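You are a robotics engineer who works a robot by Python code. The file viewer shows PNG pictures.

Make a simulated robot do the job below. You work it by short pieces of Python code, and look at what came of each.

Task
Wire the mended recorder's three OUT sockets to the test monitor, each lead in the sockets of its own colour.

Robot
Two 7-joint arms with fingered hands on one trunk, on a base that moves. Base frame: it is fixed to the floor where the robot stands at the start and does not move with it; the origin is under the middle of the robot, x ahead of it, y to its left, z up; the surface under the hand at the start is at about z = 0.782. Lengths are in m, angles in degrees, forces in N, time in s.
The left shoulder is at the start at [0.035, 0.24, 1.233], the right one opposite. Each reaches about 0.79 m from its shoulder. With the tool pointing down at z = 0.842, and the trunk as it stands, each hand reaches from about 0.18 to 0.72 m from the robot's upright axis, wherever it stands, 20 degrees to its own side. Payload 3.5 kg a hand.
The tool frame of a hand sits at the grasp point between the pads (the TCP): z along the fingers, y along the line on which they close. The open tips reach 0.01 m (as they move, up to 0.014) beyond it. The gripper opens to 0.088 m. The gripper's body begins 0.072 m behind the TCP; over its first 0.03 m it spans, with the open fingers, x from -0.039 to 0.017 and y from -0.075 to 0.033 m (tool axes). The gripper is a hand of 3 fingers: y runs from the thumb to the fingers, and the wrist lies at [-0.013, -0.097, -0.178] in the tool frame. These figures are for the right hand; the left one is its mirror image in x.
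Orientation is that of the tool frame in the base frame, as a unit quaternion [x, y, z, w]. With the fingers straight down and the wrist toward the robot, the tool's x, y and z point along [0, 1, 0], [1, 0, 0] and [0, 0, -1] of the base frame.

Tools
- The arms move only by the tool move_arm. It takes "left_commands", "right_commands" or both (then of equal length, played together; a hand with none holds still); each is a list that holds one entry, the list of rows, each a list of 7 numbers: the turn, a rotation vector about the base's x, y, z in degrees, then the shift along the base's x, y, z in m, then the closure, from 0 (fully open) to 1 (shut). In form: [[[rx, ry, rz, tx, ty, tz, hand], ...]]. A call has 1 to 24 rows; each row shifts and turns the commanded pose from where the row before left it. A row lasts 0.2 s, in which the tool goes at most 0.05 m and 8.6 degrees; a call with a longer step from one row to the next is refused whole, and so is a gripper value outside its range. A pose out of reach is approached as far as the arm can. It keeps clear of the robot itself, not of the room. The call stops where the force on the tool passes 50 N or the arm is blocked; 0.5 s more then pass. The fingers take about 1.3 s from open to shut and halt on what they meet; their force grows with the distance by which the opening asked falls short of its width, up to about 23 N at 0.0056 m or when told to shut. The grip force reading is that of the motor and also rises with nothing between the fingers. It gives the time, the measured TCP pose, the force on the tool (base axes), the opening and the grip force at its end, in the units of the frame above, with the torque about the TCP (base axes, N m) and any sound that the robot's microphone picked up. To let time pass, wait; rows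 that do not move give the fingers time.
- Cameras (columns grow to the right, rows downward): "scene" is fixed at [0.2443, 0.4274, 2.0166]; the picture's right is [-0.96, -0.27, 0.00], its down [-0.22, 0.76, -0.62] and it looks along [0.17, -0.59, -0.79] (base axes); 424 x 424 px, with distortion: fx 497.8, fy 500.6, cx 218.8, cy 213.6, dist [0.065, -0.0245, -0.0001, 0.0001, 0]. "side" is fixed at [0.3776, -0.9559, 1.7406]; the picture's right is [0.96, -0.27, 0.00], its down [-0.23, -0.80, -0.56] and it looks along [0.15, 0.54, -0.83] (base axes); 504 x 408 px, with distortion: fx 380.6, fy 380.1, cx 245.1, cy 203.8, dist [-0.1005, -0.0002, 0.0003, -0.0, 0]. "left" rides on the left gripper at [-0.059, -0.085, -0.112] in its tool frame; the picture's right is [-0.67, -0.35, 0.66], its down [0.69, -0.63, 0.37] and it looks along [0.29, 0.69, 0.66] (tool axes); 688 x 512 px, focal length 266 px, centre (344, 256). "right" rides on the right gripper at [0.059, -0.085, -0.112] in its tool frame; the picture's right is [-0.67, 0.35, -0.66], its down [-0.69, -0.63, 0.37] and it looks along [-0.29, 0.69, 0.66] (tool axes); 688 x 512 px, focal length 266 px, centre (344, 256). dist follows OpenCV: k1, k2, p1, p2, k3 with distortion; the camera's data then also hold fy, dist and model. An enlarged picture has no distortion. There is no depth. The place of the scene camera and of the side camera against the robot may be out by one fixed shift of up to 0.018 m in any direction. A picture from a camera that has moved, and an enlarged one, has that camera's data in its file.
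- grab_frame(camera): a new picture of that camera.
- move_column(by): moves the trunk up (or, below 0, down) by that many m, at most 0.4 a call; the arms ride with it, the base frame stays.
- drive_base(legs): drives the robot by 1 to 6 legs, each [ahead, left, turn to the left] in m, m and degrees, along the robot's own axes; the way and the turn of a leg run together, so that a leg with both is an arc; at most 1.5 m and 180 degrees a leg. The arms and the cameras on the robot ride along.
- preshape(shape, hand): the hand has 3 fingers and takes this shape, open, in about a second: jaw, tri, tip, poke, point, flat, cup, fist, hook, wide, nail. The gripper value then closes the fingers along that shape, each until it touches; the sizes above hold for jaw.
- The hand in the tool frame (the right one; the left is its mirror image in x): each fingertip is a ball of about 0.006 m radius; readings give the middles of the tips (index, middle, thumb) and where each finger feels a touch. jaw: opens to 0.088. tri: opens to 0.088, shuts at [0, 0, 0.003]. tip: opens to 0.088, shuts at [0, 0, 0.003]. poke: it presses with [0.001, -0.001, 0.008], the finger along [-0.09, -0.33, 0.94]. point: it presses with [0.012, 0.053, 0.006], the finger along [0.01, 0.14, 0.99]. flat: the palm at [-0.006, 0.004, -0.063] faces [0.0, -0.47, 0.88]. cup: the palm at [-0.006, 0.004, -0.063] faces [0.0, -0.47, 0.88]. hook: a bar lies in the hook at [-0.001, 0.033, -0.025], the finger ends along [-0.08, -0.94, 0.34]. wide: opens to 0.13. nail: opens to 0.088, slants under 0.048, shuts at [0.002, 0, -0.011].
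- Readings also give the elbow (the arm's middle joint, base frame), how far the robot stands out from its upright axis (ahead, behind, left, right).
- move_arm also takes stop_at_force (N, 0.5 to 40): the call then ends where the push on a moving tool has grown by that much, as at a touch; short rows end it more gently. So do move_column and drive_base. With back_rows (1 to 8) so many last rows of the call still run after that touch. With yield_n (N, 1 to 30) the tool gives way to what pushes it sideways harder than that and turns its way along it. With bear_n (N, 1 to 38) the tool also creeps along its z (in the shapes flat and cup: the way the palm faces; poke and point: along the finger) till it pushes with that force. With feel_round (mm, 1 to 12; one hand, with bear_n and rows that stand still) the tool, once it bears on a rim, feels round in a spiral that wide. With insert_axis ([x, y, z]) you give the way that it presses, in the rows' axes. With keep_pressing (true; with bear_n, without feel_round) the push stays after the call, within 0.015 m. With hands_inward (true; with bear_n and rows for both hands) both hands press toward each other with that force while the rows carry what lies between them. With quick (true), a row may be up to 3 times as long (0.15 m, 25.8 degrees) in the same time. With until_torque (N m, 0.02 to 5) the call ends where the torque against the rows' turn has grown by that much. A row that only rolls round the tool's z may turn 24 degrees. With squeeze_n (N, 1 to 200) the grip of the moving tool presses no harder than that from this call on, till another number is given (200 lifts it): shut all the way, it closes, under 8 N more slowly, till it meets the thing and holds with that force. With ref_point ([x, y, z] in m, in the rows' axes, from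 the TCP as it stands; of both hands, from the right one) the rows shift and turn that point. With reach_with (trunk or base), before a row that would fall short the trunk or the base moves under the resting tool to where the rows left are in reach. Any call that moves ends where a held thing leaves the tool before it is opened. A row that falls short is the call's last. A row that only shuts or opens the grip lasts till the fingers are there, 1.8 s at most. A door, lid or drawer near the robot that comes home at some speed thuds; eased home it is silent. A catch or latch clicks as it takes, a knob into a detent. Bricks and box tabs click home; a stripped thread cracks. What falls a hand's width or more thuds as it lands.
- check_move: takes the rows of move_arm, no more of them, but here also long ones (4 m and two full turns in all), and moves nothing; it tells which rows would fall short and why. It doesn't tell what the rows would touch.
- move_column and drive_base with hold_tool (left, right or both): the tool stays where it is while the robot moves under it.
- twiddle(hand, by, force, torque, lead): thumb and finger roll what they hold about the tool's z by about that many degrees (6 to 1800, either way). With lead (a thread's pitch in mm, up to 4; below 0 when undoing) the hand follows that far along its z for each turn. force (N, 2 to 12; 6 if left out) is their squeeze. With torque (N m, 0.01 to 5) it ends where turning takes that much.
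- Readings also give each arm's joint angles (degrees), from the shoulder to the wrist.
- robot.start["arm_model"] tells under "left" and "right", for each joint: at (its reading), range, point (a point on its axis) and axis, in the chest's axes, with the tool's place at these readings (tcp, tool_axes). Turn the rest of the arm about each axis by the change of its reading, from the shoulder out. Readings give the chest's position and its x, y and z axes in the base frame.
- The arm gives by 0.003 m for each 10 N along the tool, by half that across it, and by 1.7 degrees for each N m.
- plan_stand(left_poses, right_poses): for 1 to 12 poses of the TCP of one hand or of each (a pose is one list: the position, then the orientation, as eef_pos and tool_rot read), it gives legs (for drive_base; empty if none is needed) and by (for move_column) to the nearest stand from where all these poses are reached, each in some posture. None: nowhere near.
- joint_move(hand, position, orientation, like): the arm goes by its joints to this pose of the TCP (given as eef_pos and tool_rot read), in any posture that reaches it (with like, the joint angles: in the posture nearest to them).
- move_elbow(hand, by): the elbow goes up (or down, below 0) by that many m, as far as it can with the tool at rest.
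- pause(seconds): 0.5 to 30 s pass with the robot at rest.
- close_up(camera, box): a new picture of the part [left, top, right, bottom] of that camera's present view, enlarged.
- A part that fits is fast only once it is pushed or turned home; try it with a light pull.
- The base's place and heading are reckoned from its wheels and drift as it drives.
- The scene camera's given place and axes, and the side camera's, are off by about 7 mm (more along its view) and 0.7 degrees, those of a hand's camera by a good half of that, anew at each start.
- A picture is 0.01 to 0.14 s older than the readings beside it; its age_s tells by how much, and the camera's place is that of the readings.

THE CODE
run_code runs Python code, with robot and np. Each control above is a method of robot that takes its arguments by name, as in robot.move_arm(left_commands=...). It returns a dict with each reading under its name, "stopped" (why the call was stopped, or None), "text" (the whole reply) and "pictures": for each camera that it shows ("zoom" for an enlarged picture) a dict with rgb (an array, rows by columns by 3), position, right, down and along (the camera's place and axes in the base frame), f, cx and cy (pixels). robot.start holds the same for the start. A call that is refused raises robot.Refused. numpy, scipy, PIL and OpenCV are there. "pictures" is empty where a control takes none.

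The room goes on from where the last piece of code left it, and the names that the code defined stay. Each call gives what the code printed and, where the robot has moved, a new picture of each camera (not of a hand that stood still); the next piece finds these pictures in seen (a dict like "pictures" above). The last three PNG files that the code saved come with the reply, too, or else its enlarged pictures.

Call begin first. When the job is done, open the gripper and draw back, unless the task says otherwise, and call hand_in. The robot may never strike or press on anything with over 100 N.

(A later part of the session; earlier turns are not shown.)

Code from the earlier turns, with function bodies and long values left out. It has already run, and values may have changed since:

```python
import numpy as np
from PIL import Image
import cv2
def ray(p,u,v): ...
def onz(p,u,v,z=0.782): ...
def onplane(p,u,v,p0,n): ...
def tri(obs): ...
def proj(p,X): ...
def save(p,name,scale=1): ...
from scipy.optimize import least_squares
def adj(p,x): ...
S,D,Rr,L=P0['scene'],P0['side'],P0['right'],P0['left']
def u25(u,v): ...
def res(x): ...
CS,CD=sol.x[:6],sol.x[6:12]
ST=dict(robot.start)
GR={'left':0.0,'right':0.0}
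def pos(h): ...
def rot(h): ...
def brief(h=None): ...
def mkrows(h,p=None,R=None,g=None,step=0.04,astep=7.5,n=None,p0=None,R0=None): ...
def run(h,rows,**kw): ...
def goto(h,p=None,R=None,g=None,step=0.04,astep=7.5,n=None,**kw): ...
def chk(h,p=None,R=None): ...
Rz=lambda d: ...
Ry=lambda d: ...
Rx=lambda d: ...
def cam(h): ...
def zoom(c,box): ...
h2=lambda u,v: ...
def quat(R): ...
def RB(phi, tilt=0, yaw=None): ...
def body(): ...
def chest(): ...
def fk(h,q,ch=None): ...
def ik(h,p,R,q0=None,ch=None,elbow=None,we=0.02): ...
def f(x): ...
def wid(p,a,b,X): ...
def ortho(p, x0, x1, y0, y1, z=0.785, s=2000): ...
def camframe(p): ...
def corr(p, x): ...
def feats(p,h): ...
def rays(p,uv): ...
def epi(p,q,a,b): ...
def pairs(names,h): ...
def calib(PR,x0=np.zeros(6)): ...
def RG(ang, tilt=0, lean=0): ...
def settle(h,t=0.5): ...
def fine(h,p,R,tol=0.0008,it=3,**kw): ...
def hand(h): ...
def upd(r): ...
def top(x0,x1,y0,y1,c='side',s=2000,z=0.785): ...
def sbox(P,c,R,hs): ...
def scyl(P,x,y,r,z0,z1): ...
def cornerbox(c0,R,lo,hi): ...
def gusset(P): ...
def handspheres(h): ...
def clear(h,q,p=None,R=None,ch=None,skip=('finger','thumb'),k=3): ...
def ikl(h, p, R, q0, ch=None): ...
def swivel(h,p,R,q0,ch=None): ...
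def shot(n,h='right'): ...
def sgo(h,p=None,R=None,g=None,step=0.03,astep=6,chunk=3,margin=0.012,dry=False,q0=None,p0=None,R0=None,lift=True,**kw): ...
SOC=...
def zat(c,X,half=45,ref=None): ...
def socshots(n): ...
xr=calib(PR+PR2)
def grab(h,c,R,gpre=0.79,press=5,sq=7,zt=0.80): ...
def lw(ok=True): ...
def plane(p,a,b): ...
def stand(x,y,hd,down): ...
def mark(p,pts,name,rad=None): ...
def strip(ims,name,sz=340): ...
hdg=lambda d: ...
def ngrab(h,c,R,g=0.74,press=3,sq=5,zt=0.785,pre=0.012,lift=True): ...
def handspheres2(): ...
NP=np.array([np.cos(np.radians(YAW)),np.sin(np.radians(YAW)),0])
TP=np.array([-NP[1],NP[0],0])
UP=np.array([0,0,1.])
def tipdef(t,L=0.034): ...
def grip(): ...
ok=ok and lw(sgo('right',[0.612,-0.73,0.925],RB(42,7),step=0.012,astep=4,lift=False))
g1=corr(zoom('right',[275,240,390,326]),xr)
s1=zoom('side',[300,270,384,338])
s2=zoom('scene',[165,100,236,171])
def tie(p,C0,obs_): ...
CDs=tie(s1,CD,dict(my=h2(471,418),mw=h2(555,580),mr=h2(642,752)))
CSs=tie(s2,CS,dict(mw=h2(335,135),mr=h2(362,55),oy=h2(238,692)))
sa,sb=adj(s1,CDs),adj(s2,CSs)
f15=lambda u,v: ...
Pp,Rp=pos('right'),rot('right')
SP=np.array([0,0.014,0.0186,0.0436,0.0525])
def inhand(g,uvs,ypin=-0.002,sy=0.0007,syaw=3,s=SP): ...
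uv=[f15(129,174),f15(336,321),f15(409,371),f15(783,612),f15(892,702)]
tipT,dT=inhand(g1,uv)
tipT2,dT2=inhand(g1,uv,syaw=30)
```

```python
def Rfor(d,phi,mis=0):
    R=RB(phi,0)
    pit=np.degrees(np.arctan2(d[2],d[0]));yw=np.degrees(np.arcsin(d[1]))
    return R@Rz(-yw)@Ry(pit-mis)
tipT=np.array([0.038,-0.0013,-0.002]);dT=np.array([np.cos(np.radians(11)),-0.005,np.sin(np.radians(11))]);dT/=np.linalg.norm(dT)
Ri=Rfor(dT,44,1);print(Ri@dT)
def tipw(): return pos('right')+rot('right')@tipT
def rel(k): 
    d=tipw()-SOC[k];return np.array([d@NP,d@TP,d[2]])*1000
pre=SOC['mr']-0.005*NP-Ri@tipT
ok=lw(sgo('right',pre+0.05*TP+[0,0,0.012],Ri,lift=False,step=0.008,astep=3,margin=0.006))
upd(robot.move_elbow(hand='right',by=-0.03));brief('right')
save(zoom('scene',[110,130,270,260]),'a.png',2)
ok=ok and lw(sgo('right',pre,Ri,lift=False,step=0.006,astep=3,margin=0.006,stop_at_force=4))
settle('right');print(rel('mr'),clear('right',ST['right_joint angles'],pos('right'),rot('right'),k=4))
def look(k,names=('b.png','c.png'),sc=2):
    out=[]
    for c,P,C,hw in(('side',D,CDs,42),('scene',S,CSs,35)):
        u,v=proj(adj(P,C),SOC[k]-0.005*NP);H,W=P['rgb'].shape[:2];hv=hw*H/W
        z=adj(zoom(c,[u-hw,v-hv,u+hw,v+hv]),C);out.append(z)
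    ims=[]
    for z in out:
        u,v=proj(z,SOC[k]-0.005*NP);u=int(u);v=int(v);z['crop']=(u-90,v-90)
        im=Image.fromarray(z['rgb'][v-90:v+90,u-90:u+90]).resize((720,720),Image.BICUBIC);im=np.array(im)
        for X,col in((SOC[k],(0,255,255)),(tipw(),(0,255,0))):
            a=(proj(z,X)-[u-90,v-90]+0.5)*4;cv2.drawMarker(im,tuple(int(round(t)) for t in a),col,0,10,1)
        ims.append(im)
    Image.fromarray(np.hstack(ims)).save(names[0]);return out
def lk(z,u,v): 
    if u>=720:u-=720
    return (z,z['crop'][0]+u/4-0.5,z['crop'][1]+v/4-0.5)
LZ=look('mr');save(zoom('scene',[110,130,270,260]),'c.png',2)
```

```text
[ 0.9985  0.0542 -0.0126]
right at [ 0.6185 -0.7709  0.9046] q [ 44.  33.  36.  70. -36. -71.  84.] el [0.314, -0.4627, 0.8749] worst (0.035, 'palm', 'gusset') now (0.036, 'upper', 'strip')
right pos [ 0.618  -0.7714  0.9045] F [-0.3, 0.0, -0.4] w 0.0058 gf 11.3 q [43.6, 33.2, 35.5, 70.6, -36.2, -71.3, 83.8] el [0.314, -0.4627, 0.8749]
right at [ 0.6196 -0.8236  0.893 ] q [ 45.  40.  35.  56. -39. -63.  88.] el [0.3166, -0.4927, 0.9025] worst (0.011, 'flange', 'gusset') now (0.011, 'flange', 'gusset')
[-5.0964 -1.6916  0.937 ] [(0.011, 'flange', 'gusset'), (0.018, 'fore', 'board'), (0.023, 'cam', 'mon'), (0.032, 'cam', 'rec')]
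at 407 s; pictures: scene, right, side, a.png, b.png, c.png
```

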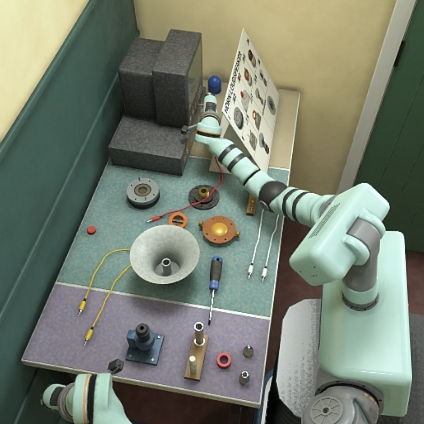

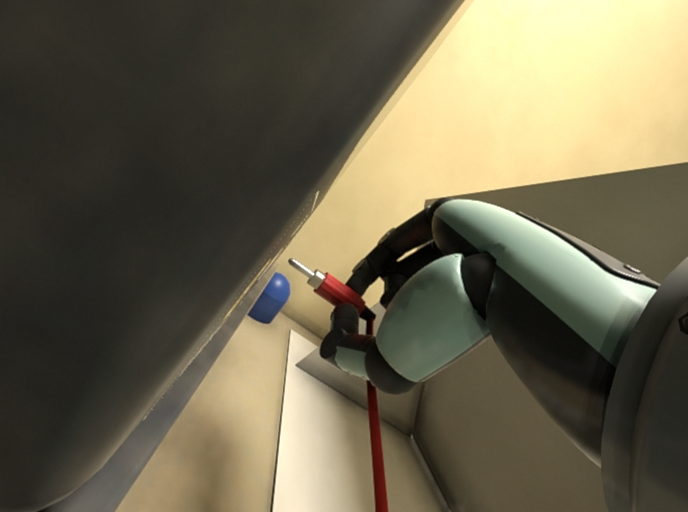

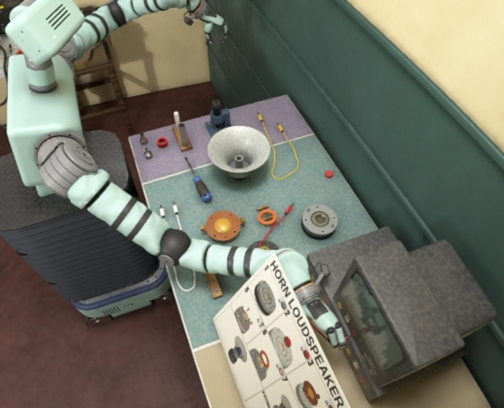

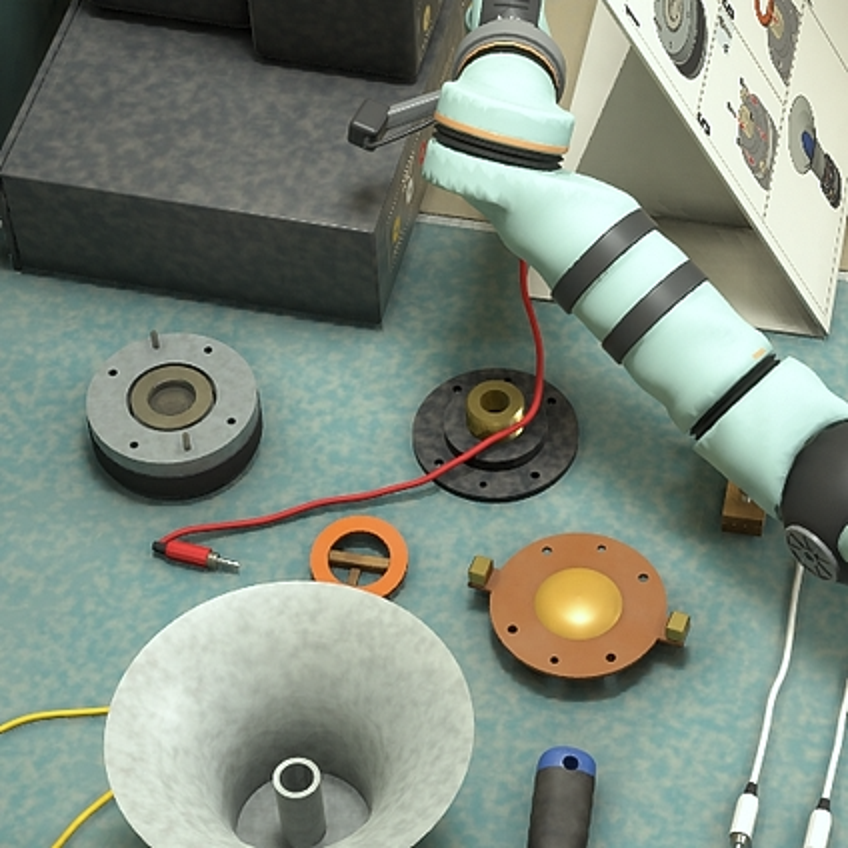

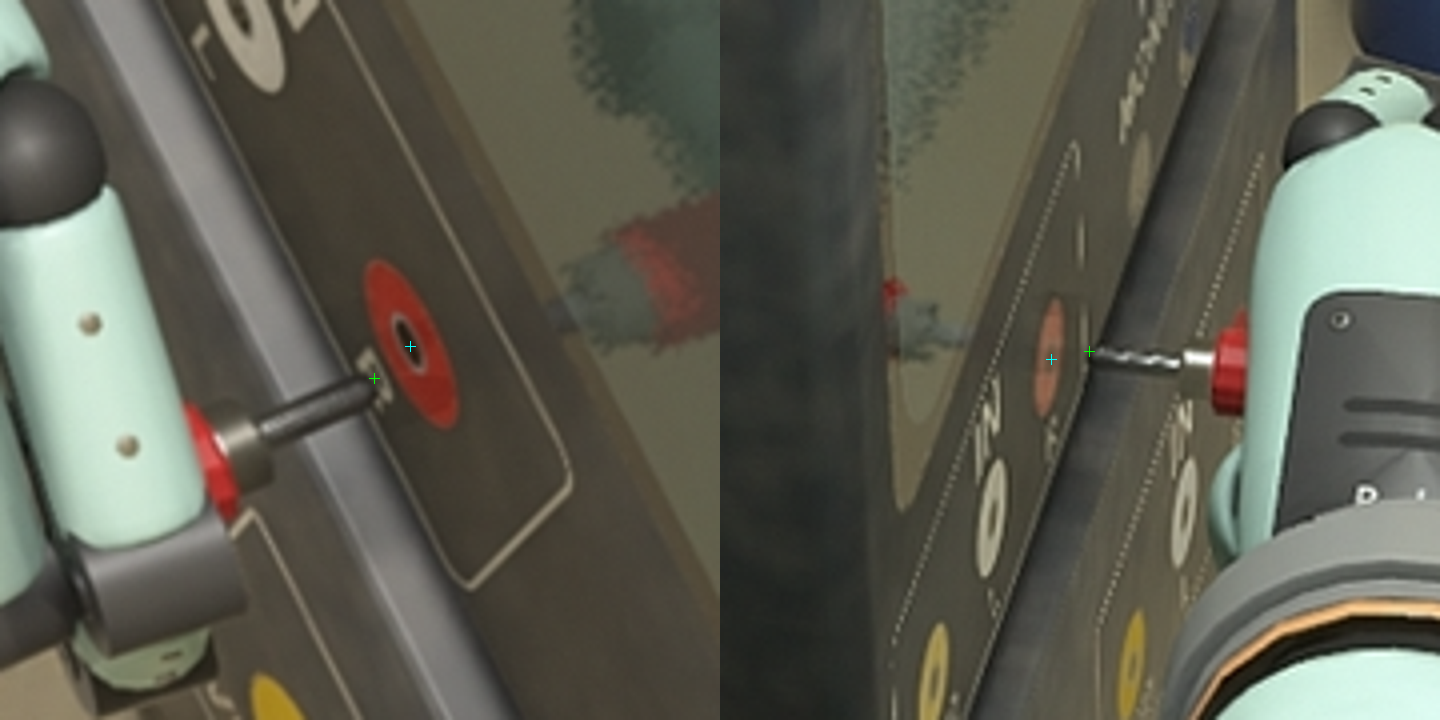

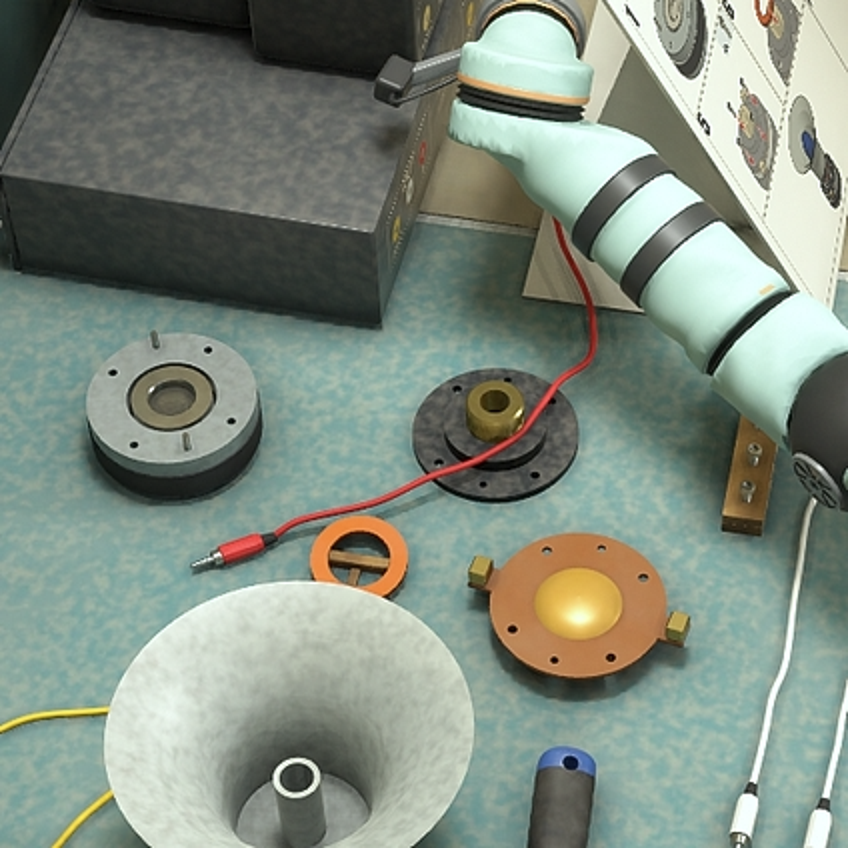

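```python
X,e=tri([lk(LZ[0],378,385),lk(LZ[1],1092,353)]);print(X-tipw(),e)
tipT=tipT+rot('right').T@(X-tipw());print(tipT,rel('mr'))
def nudge(k,want,it=4,tol=0.5,gain=0.8):
    for i in range(it):
        e=np.array(want)-rel(k)
        if np.linalg.norm(e[1:])<tol and abs(e[0])<1.0: break
        d=gain*(e[0]*NP+e[1]*TP+e[2]*UP)/1000
        run('right',[[0,0,0,*(d/2),GR['right']]]*2+[[0,0,0,0,0,0,GR['right']]]);settle('right');print('   ',rel(k))
nudge('mr',[-2.5,0,0])
LZ=look('mr')
```

```text
[-0.     -0.0006 -0.0006] [0.0003 0.0003]
[ 0.0378 -0.0013 -0.0011] [-5.1584 -2.3077  0.3106]
    [-3.0915  0.3293  1.0818]
    [-3.197   1.3437 -0.4577]
    [-2.3652  0.2862 -0.1577]
at 412 s; pictures: scene, side, b.png
```

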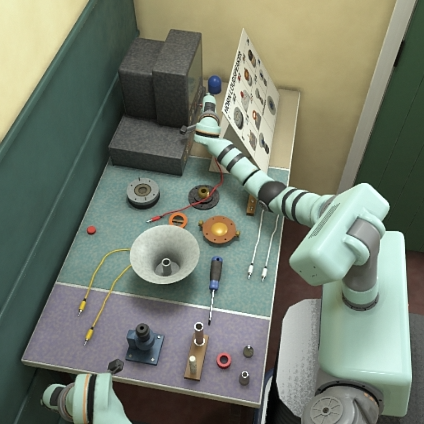

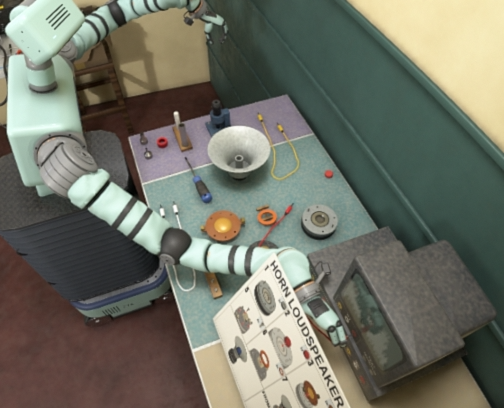

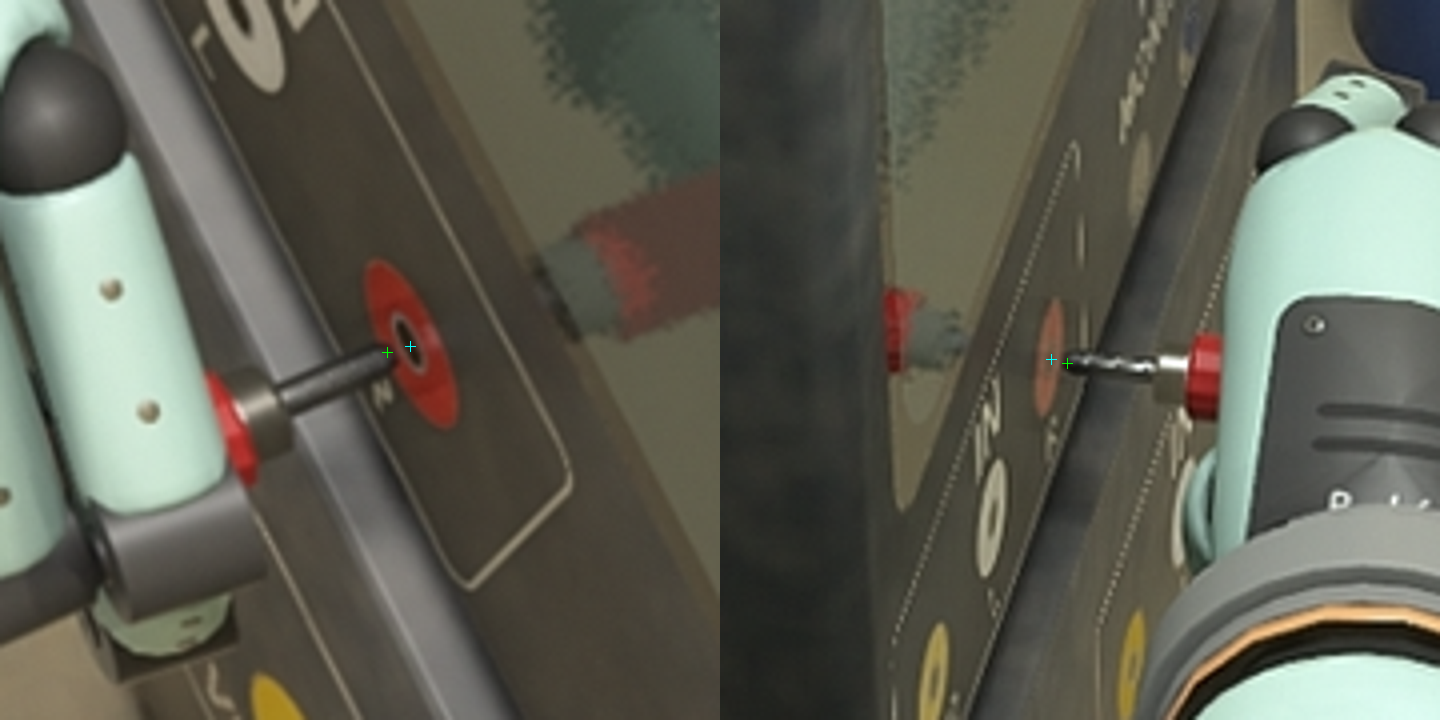

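```python
def push(k,mm,n=None,stop=3,**kw):
    n=n or max(1,int(np.ceil(abs(mm)/0.8)))
    r=run('right',[[0,0,0,*(NP*mm/1000/n),GR['right']]]*n,stop_at_force=stop,**kw)
    settle('right');F=np.array(ST['right_mean force'])
    print('rel',rel(k).round(1),'F',np.round([F@NP,F@TP,F[2]],1),'w',ST['right_width'],[l for l in r['text'].split('\n') if 'sound' in l or 'click' in l]);return r
for i in range(3):
    r=push('mr',2.5)
    if r['stopped']:break
LZ=look('mr');strip([grip()],'a.png')
```

```text
rel [-1.2 -0.6  0.1] F [-0.1 -0.1 -0.2] w 0.0058 []
rel [ 1.6 -1.  -2. ] F [-0.4 -0.  -0.5] w 0.0058 []
rel [ 2.7  0.3 -0.1] F [-2.1 -0.4  0.1] w 0.0058 []
at 416 s; pictures: scene, right, side, b.png, a.png
```

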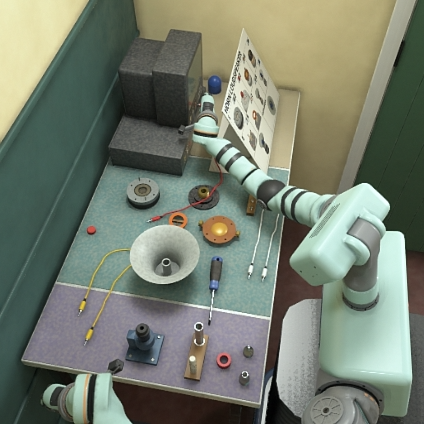

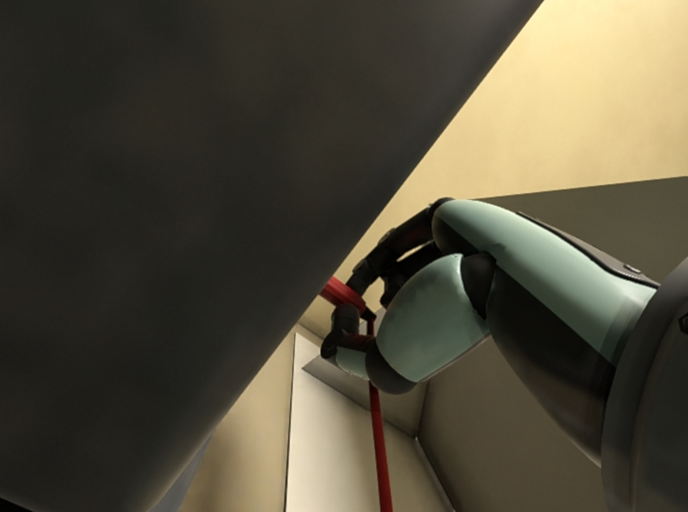

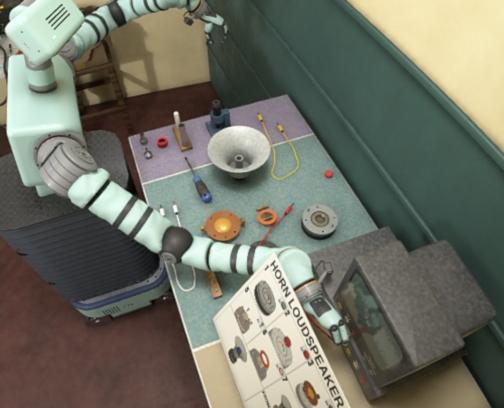

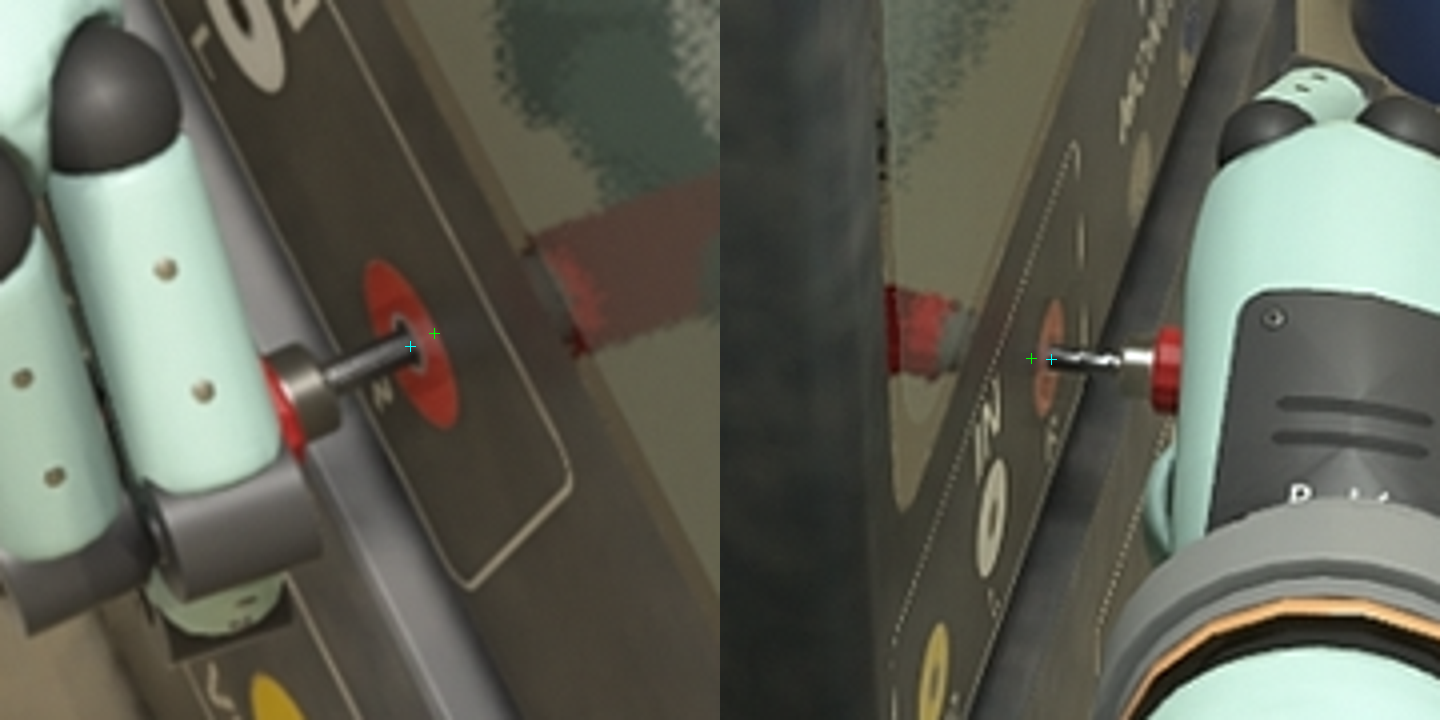

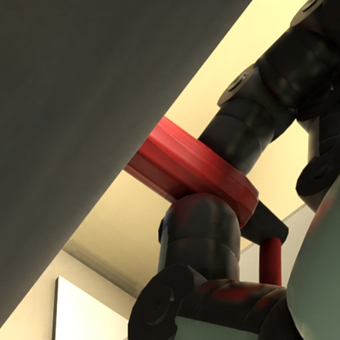

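```python
run('right',[[0,0,0,0,0,0,1.0]]*2,squeeze_n=14)
ims=[]
for i in range(4):
    r=push('mr',2.5,stop=5);ims.append(grip())
    if r['stopped'] or ST['right_mean force']@NP<-8:break
LZ=look('mr');strip(ims,'a.png');hand('right')
```

```text
rel [ 6.1 -0.9  1.1] F [-5.4 -0.3  0. ] w 0.0043 []
rel [ 7.5 -1.4  0.8] F [-4.8  1.4 -0.1] w 0.0043 []
stopped: stopped in row 4 (right hand): the force on the tool changed by as much as was asked; the commanded pose now lies on the row's line, as far along as the tool got
rel [ 8.  -1.4  0.2] F [-7.2  1.2  0.4] w 0.0044 []
right p [ 0.6327 -0.8219  0.8932] w 0.0044 gf 14.1 F [-7.31, 0.7, 0.39] [-7.3, 0.1, 0.4] 
   tips [[0.0034, 0.0066, -0.0105], [-0.0076, -0.0019, -0.0486], [0.0015, -0.0111, -0.012]] 
   touch [[0.0035, 0.0038, -0.0108], None, [0.0025, -0.0066, -0.012]]
at 422 s; pictures: scene, right, side, b.png, a.png
```

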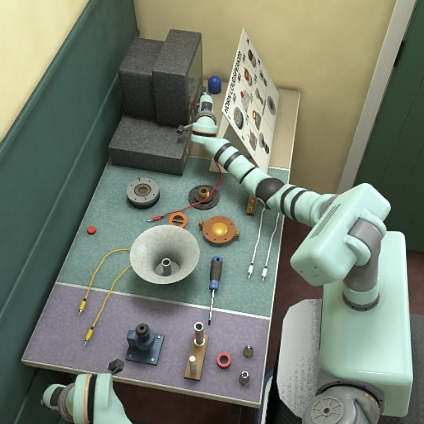

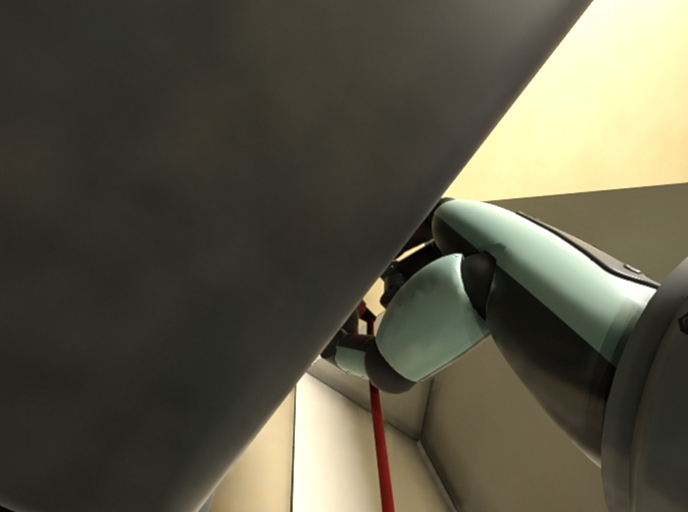

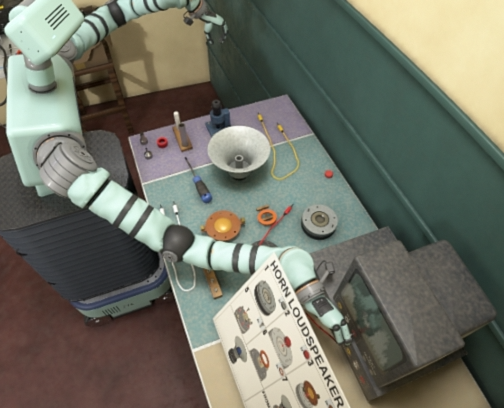

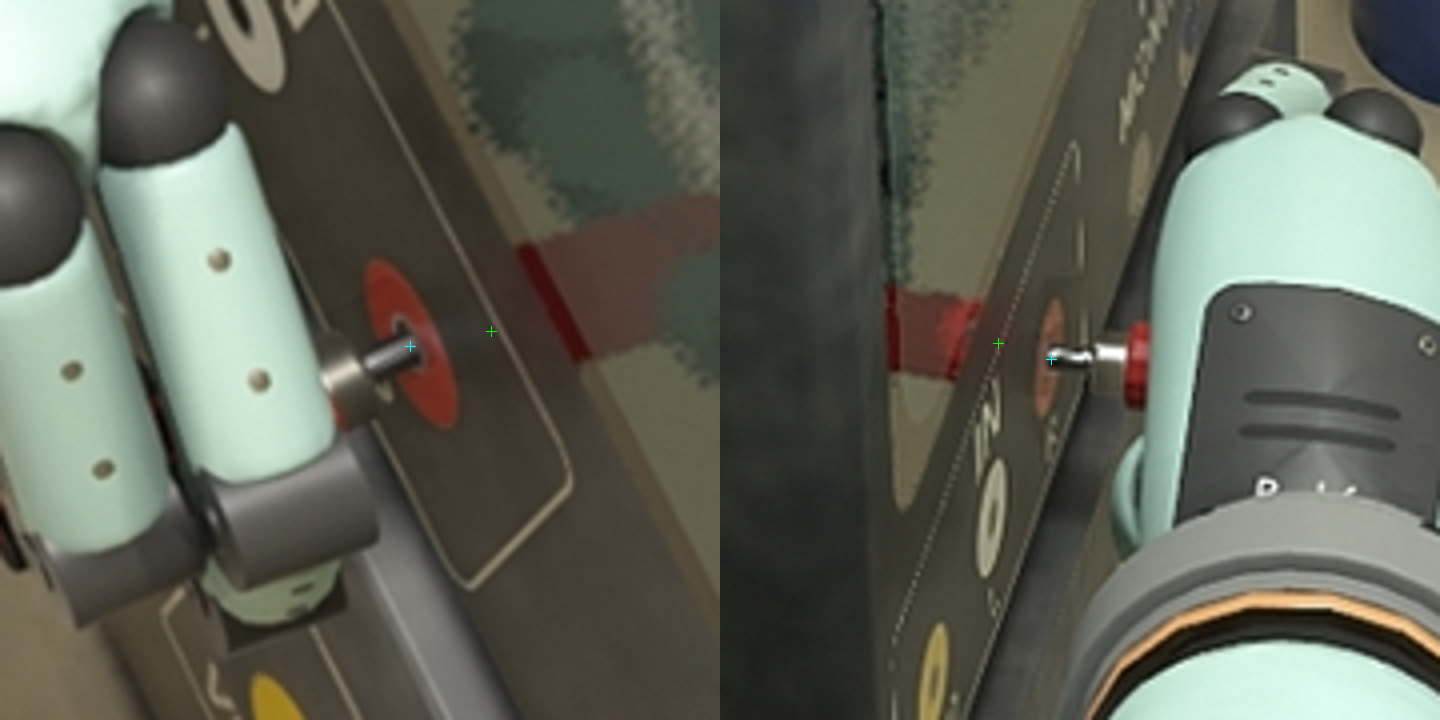

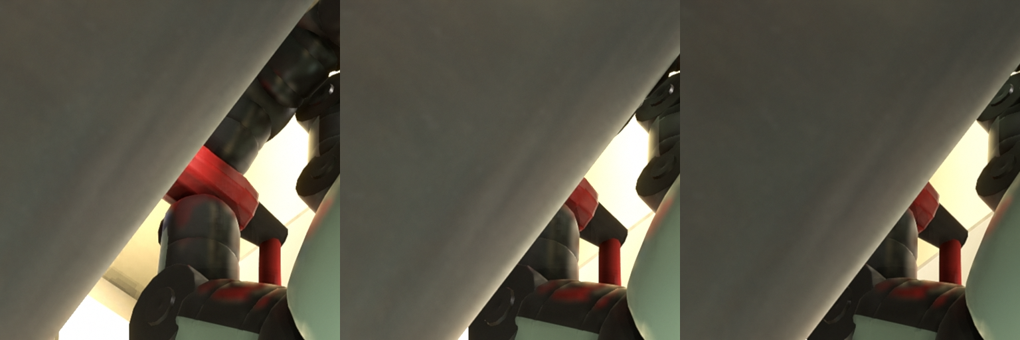

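```python
def push(k,mm,n=None,stop=3,lat=0.0,**kw):
    n=n or max(1,int(np.ceil(abs(mm)/0.8)))
    e=-rel(k)*lat
    d=(NP*mm+TP*e[1]+UP*e[2])/1000
    r=run('right',[[0,0,0,*(d/n),GR['right']]]*n,stop_at_force=stop,**kw)
    t=r['text'];settle('right');F=np.array(ST['right_mean force'])
    print('rel',rel(k).round(1),'F',np.round([F@NP,F@TP,F[2]],1),'w',ST['right_width'],[l for l in t.split('\n') if 'sound' in l or 'click' in l or 'heard' in l]);return r
for i in range(4):
    r=push('mr',2.2,stop=6,lat=0.5)
    if ST['right_mean force']@NP<-11:break
LZ=look('mr');strip([grip()],'a.png');hand('right')
```

```text
rel [ 8.5 -0.9  0.4] F [-9.4  1.2  0.1] w 0.005 []
rel [10.7 -0.4  1.4] F [-10.1   0.1   0.3] w 0.005 []
rel [11.3 -0.3  0.2] F [-11.5   0.7   0.6] w 0.005 []
right p [ 0.636  -0.8206  0.8932] w 0.005 gf 13.5 F [-11.49, -0.05, 0.56] [-10.7, 0.1, -0.5] 
   tips [[0.0028, 0.0071, -0.0099], [-0.0076, -0.0019, -0.0486], [0.0015, -0.0111, -0.012]] 
   touch [[0.0041, 0.0045, -0.0104], None, [0.0024, -0.0064, -0.0119]]
at 426 s; pictures: scene, right, side, b.png, a.png
```

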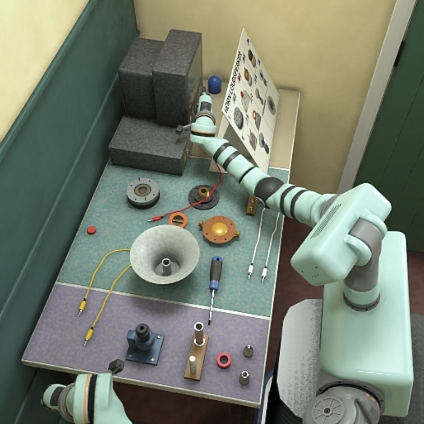

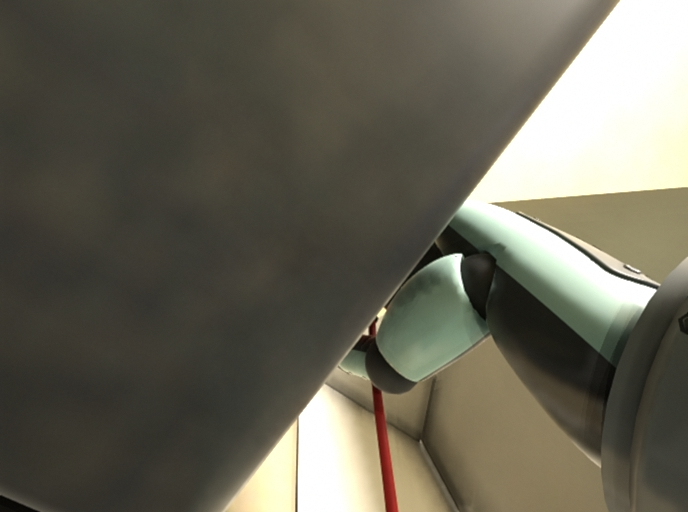

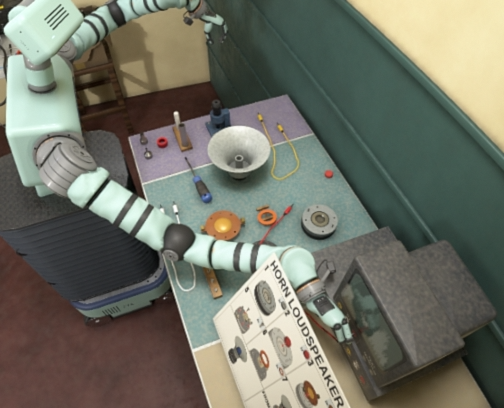

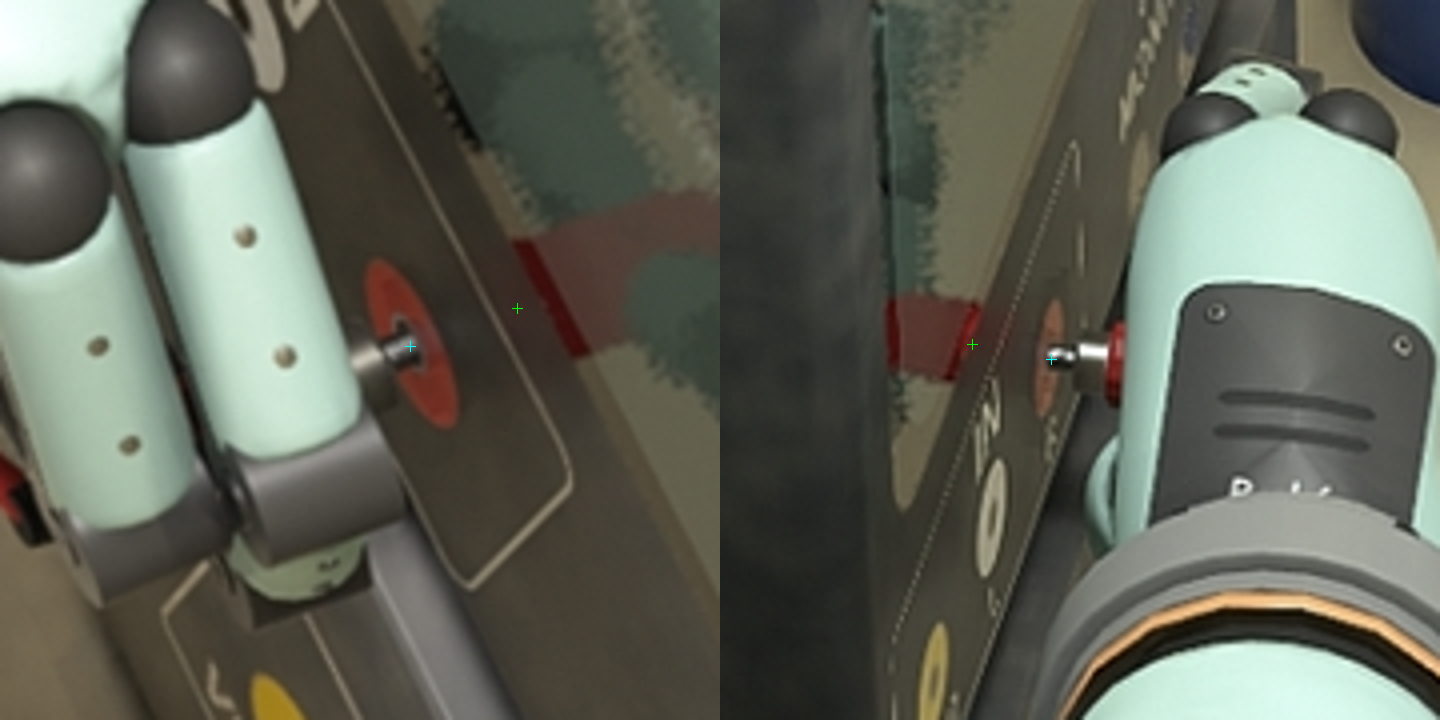

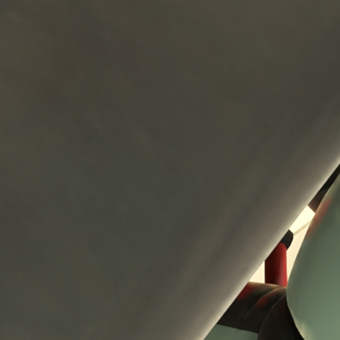

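```python
run('right',[[0,0,0,0,0,0,1.0]]*2,squeeze_n=18)
for i in range(4):
    r=push('mr',2.2,stop=6,lat=0.5)
    if ST['right_mean force']@NP<-17 or rel('mr')[0]>16:break
LZ=look('mr');hand('right')
```

```text
rel [13.3  0.5 -0.1] F [-9.3 -0.   0.9] w 0.0051 ['heard: snap']
rel [14.5  0.7  0.3] F [-13.2   1.6   0.8] w 0.0053 []
rel [18.7  0.2 -0.1] F [-14.6   1.9   1. ] w 0.0053 []
right p [ 0.6433 -0.8196  0.8928] w 0.0053 gf 18.1 F [-14.74, 0.95, 0.96] [-14.7, 1.4, 1.2] 
   tips [[0.004, 0.0053, -0.0112], [-0.0076, -0.0019, -0.0486], [0.0015, -0.0111, -0.012]] 
   touch [[0.0039, 0.004, -0.0105], None, [0.0021, -0.0075, -0.0113]]
at 431 s; pictures: scene, right, side, b.png
```

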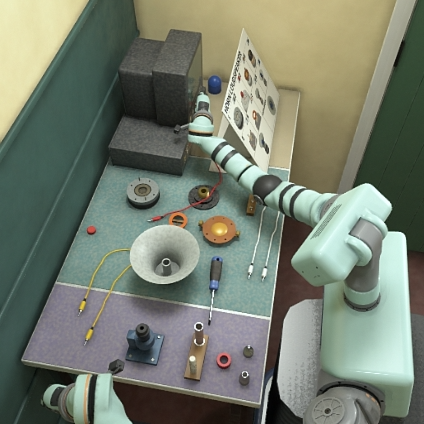

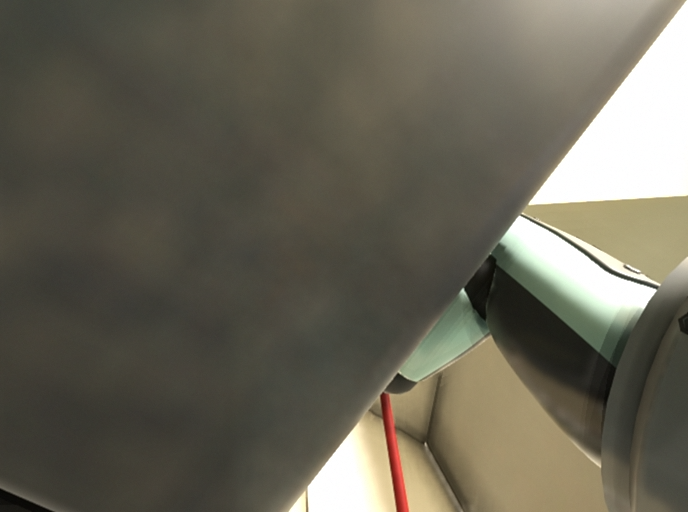

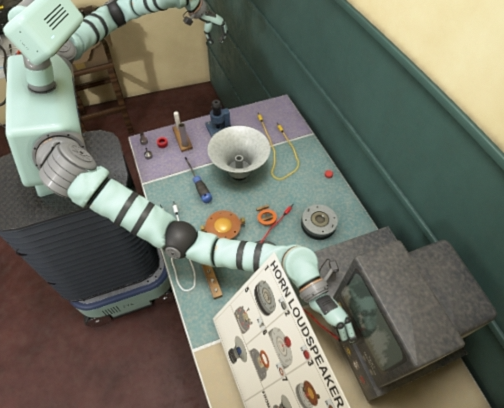

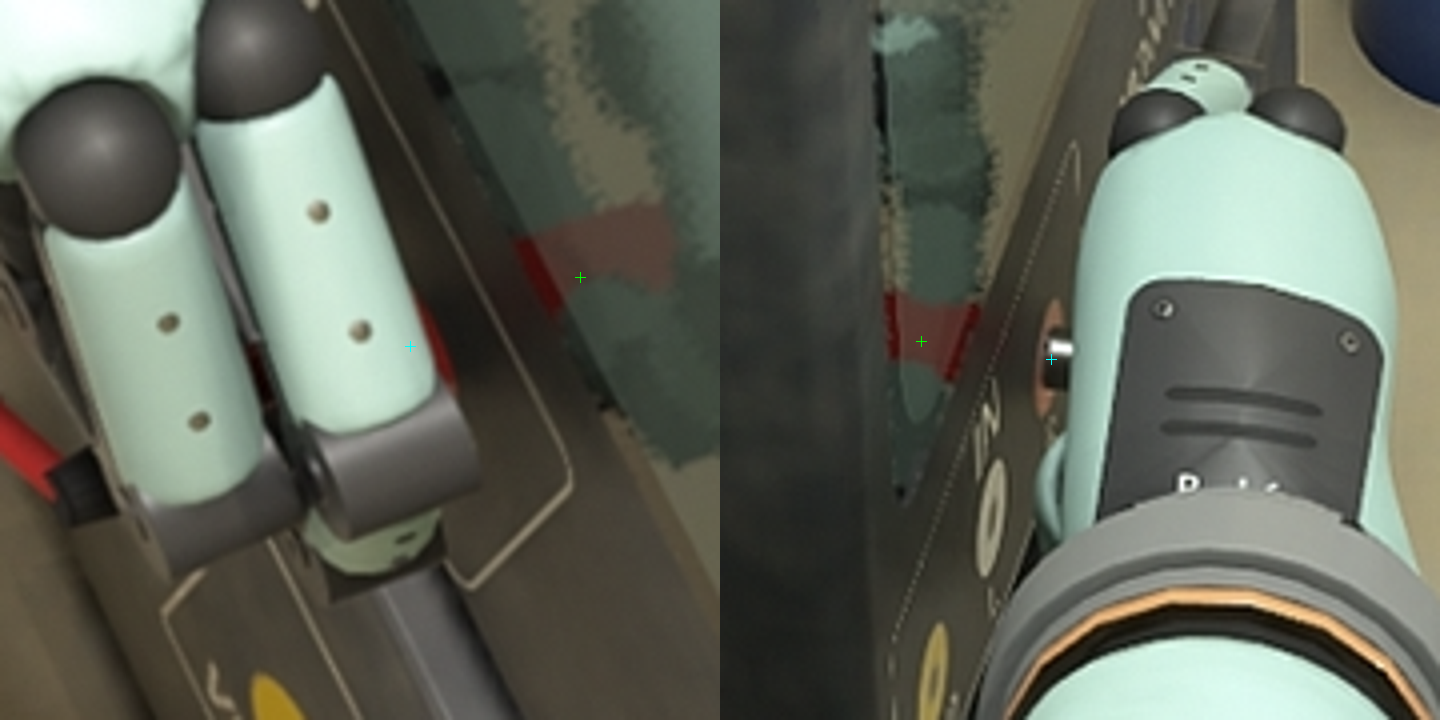

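```python
for i in range(6):
    r=push('mr',-1.3,stop=20)
    if ST['right_mean force']@NP>1.5:break
if ST['right_mean force']@NP>1.5: push('mr',0.6,stop=20)
run('right',[[0,0,0,0,0,0,0.76]],squeeze_n=8);settle('right');hand('right')
LZ=look('mr',('a.png',))
zt=rot('right')[:,2]
goto('right',pos('right')-0.025*zt-0.003*NP,step=0.004,stop_at_force=4);brief('right')
ok=sgo('right',pos('right')+0.09*TP+[0,0,0.0]-0.008*NP,lift=False,step=0.012,margin=0.005)
LZ=look('mr');save(zoom('side',[280,250,400,347]),'c.png',2)
```

```text
rel [18.4  0.4 -0.5] F [-12.3  -0.3   1.9] w 0.0054 []
rel [18.1  0.3 -0.3] F [-10.5   1.8   0.9] w 0.0054 []
rel [16.5 -0.3  0.6] F [-6.6  0.6  0.8] w 0.0053 []
rel [16.5 -0.1  0.5] F [-4.  -0.9  1.6] w 0.0052 []
rel [15.9  1.6 -0.7] F [-1.8 -0.   2.4] w 0.0052 []
rel [16.   0.9 -1.7] F [ 1.3 -0.2  1. ] w 0.0052 []
right p [ 0.6401 -0.8207  0.8917] w 0.0219 gf 0.1 F [-0.1, 0.14, -0.29] [-0.5, -0.3, -0.2] 
   tips [[0.0024, 0.0166, -0.0107], [-0.0083, -0.0034, -0.0397], [0.0019, -0.0181, -0.0125]] 
   touch None
right pos [ 0.6321 -0.8027  0.9092] F [-0.3, 0.1, 0.1] w 0.0219 gf 0.0 q [47.5, 38.5, 34.9, 59.1, -38.9, -65.9, 86.5] el [0.3297, -0.4779, 0.9049]
right at [ 0.6169 -0.7119  0.9076] q [ 44.  25.  35.  80. -40. -77.  82.] el [0.3132, -0.4231, 0.8544] worst (0.018, 'upper', 'table') now (0.018, 'upper', 'table')
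at 445 s; pictures: scene, right, side, a.png, b.png, c.png
```

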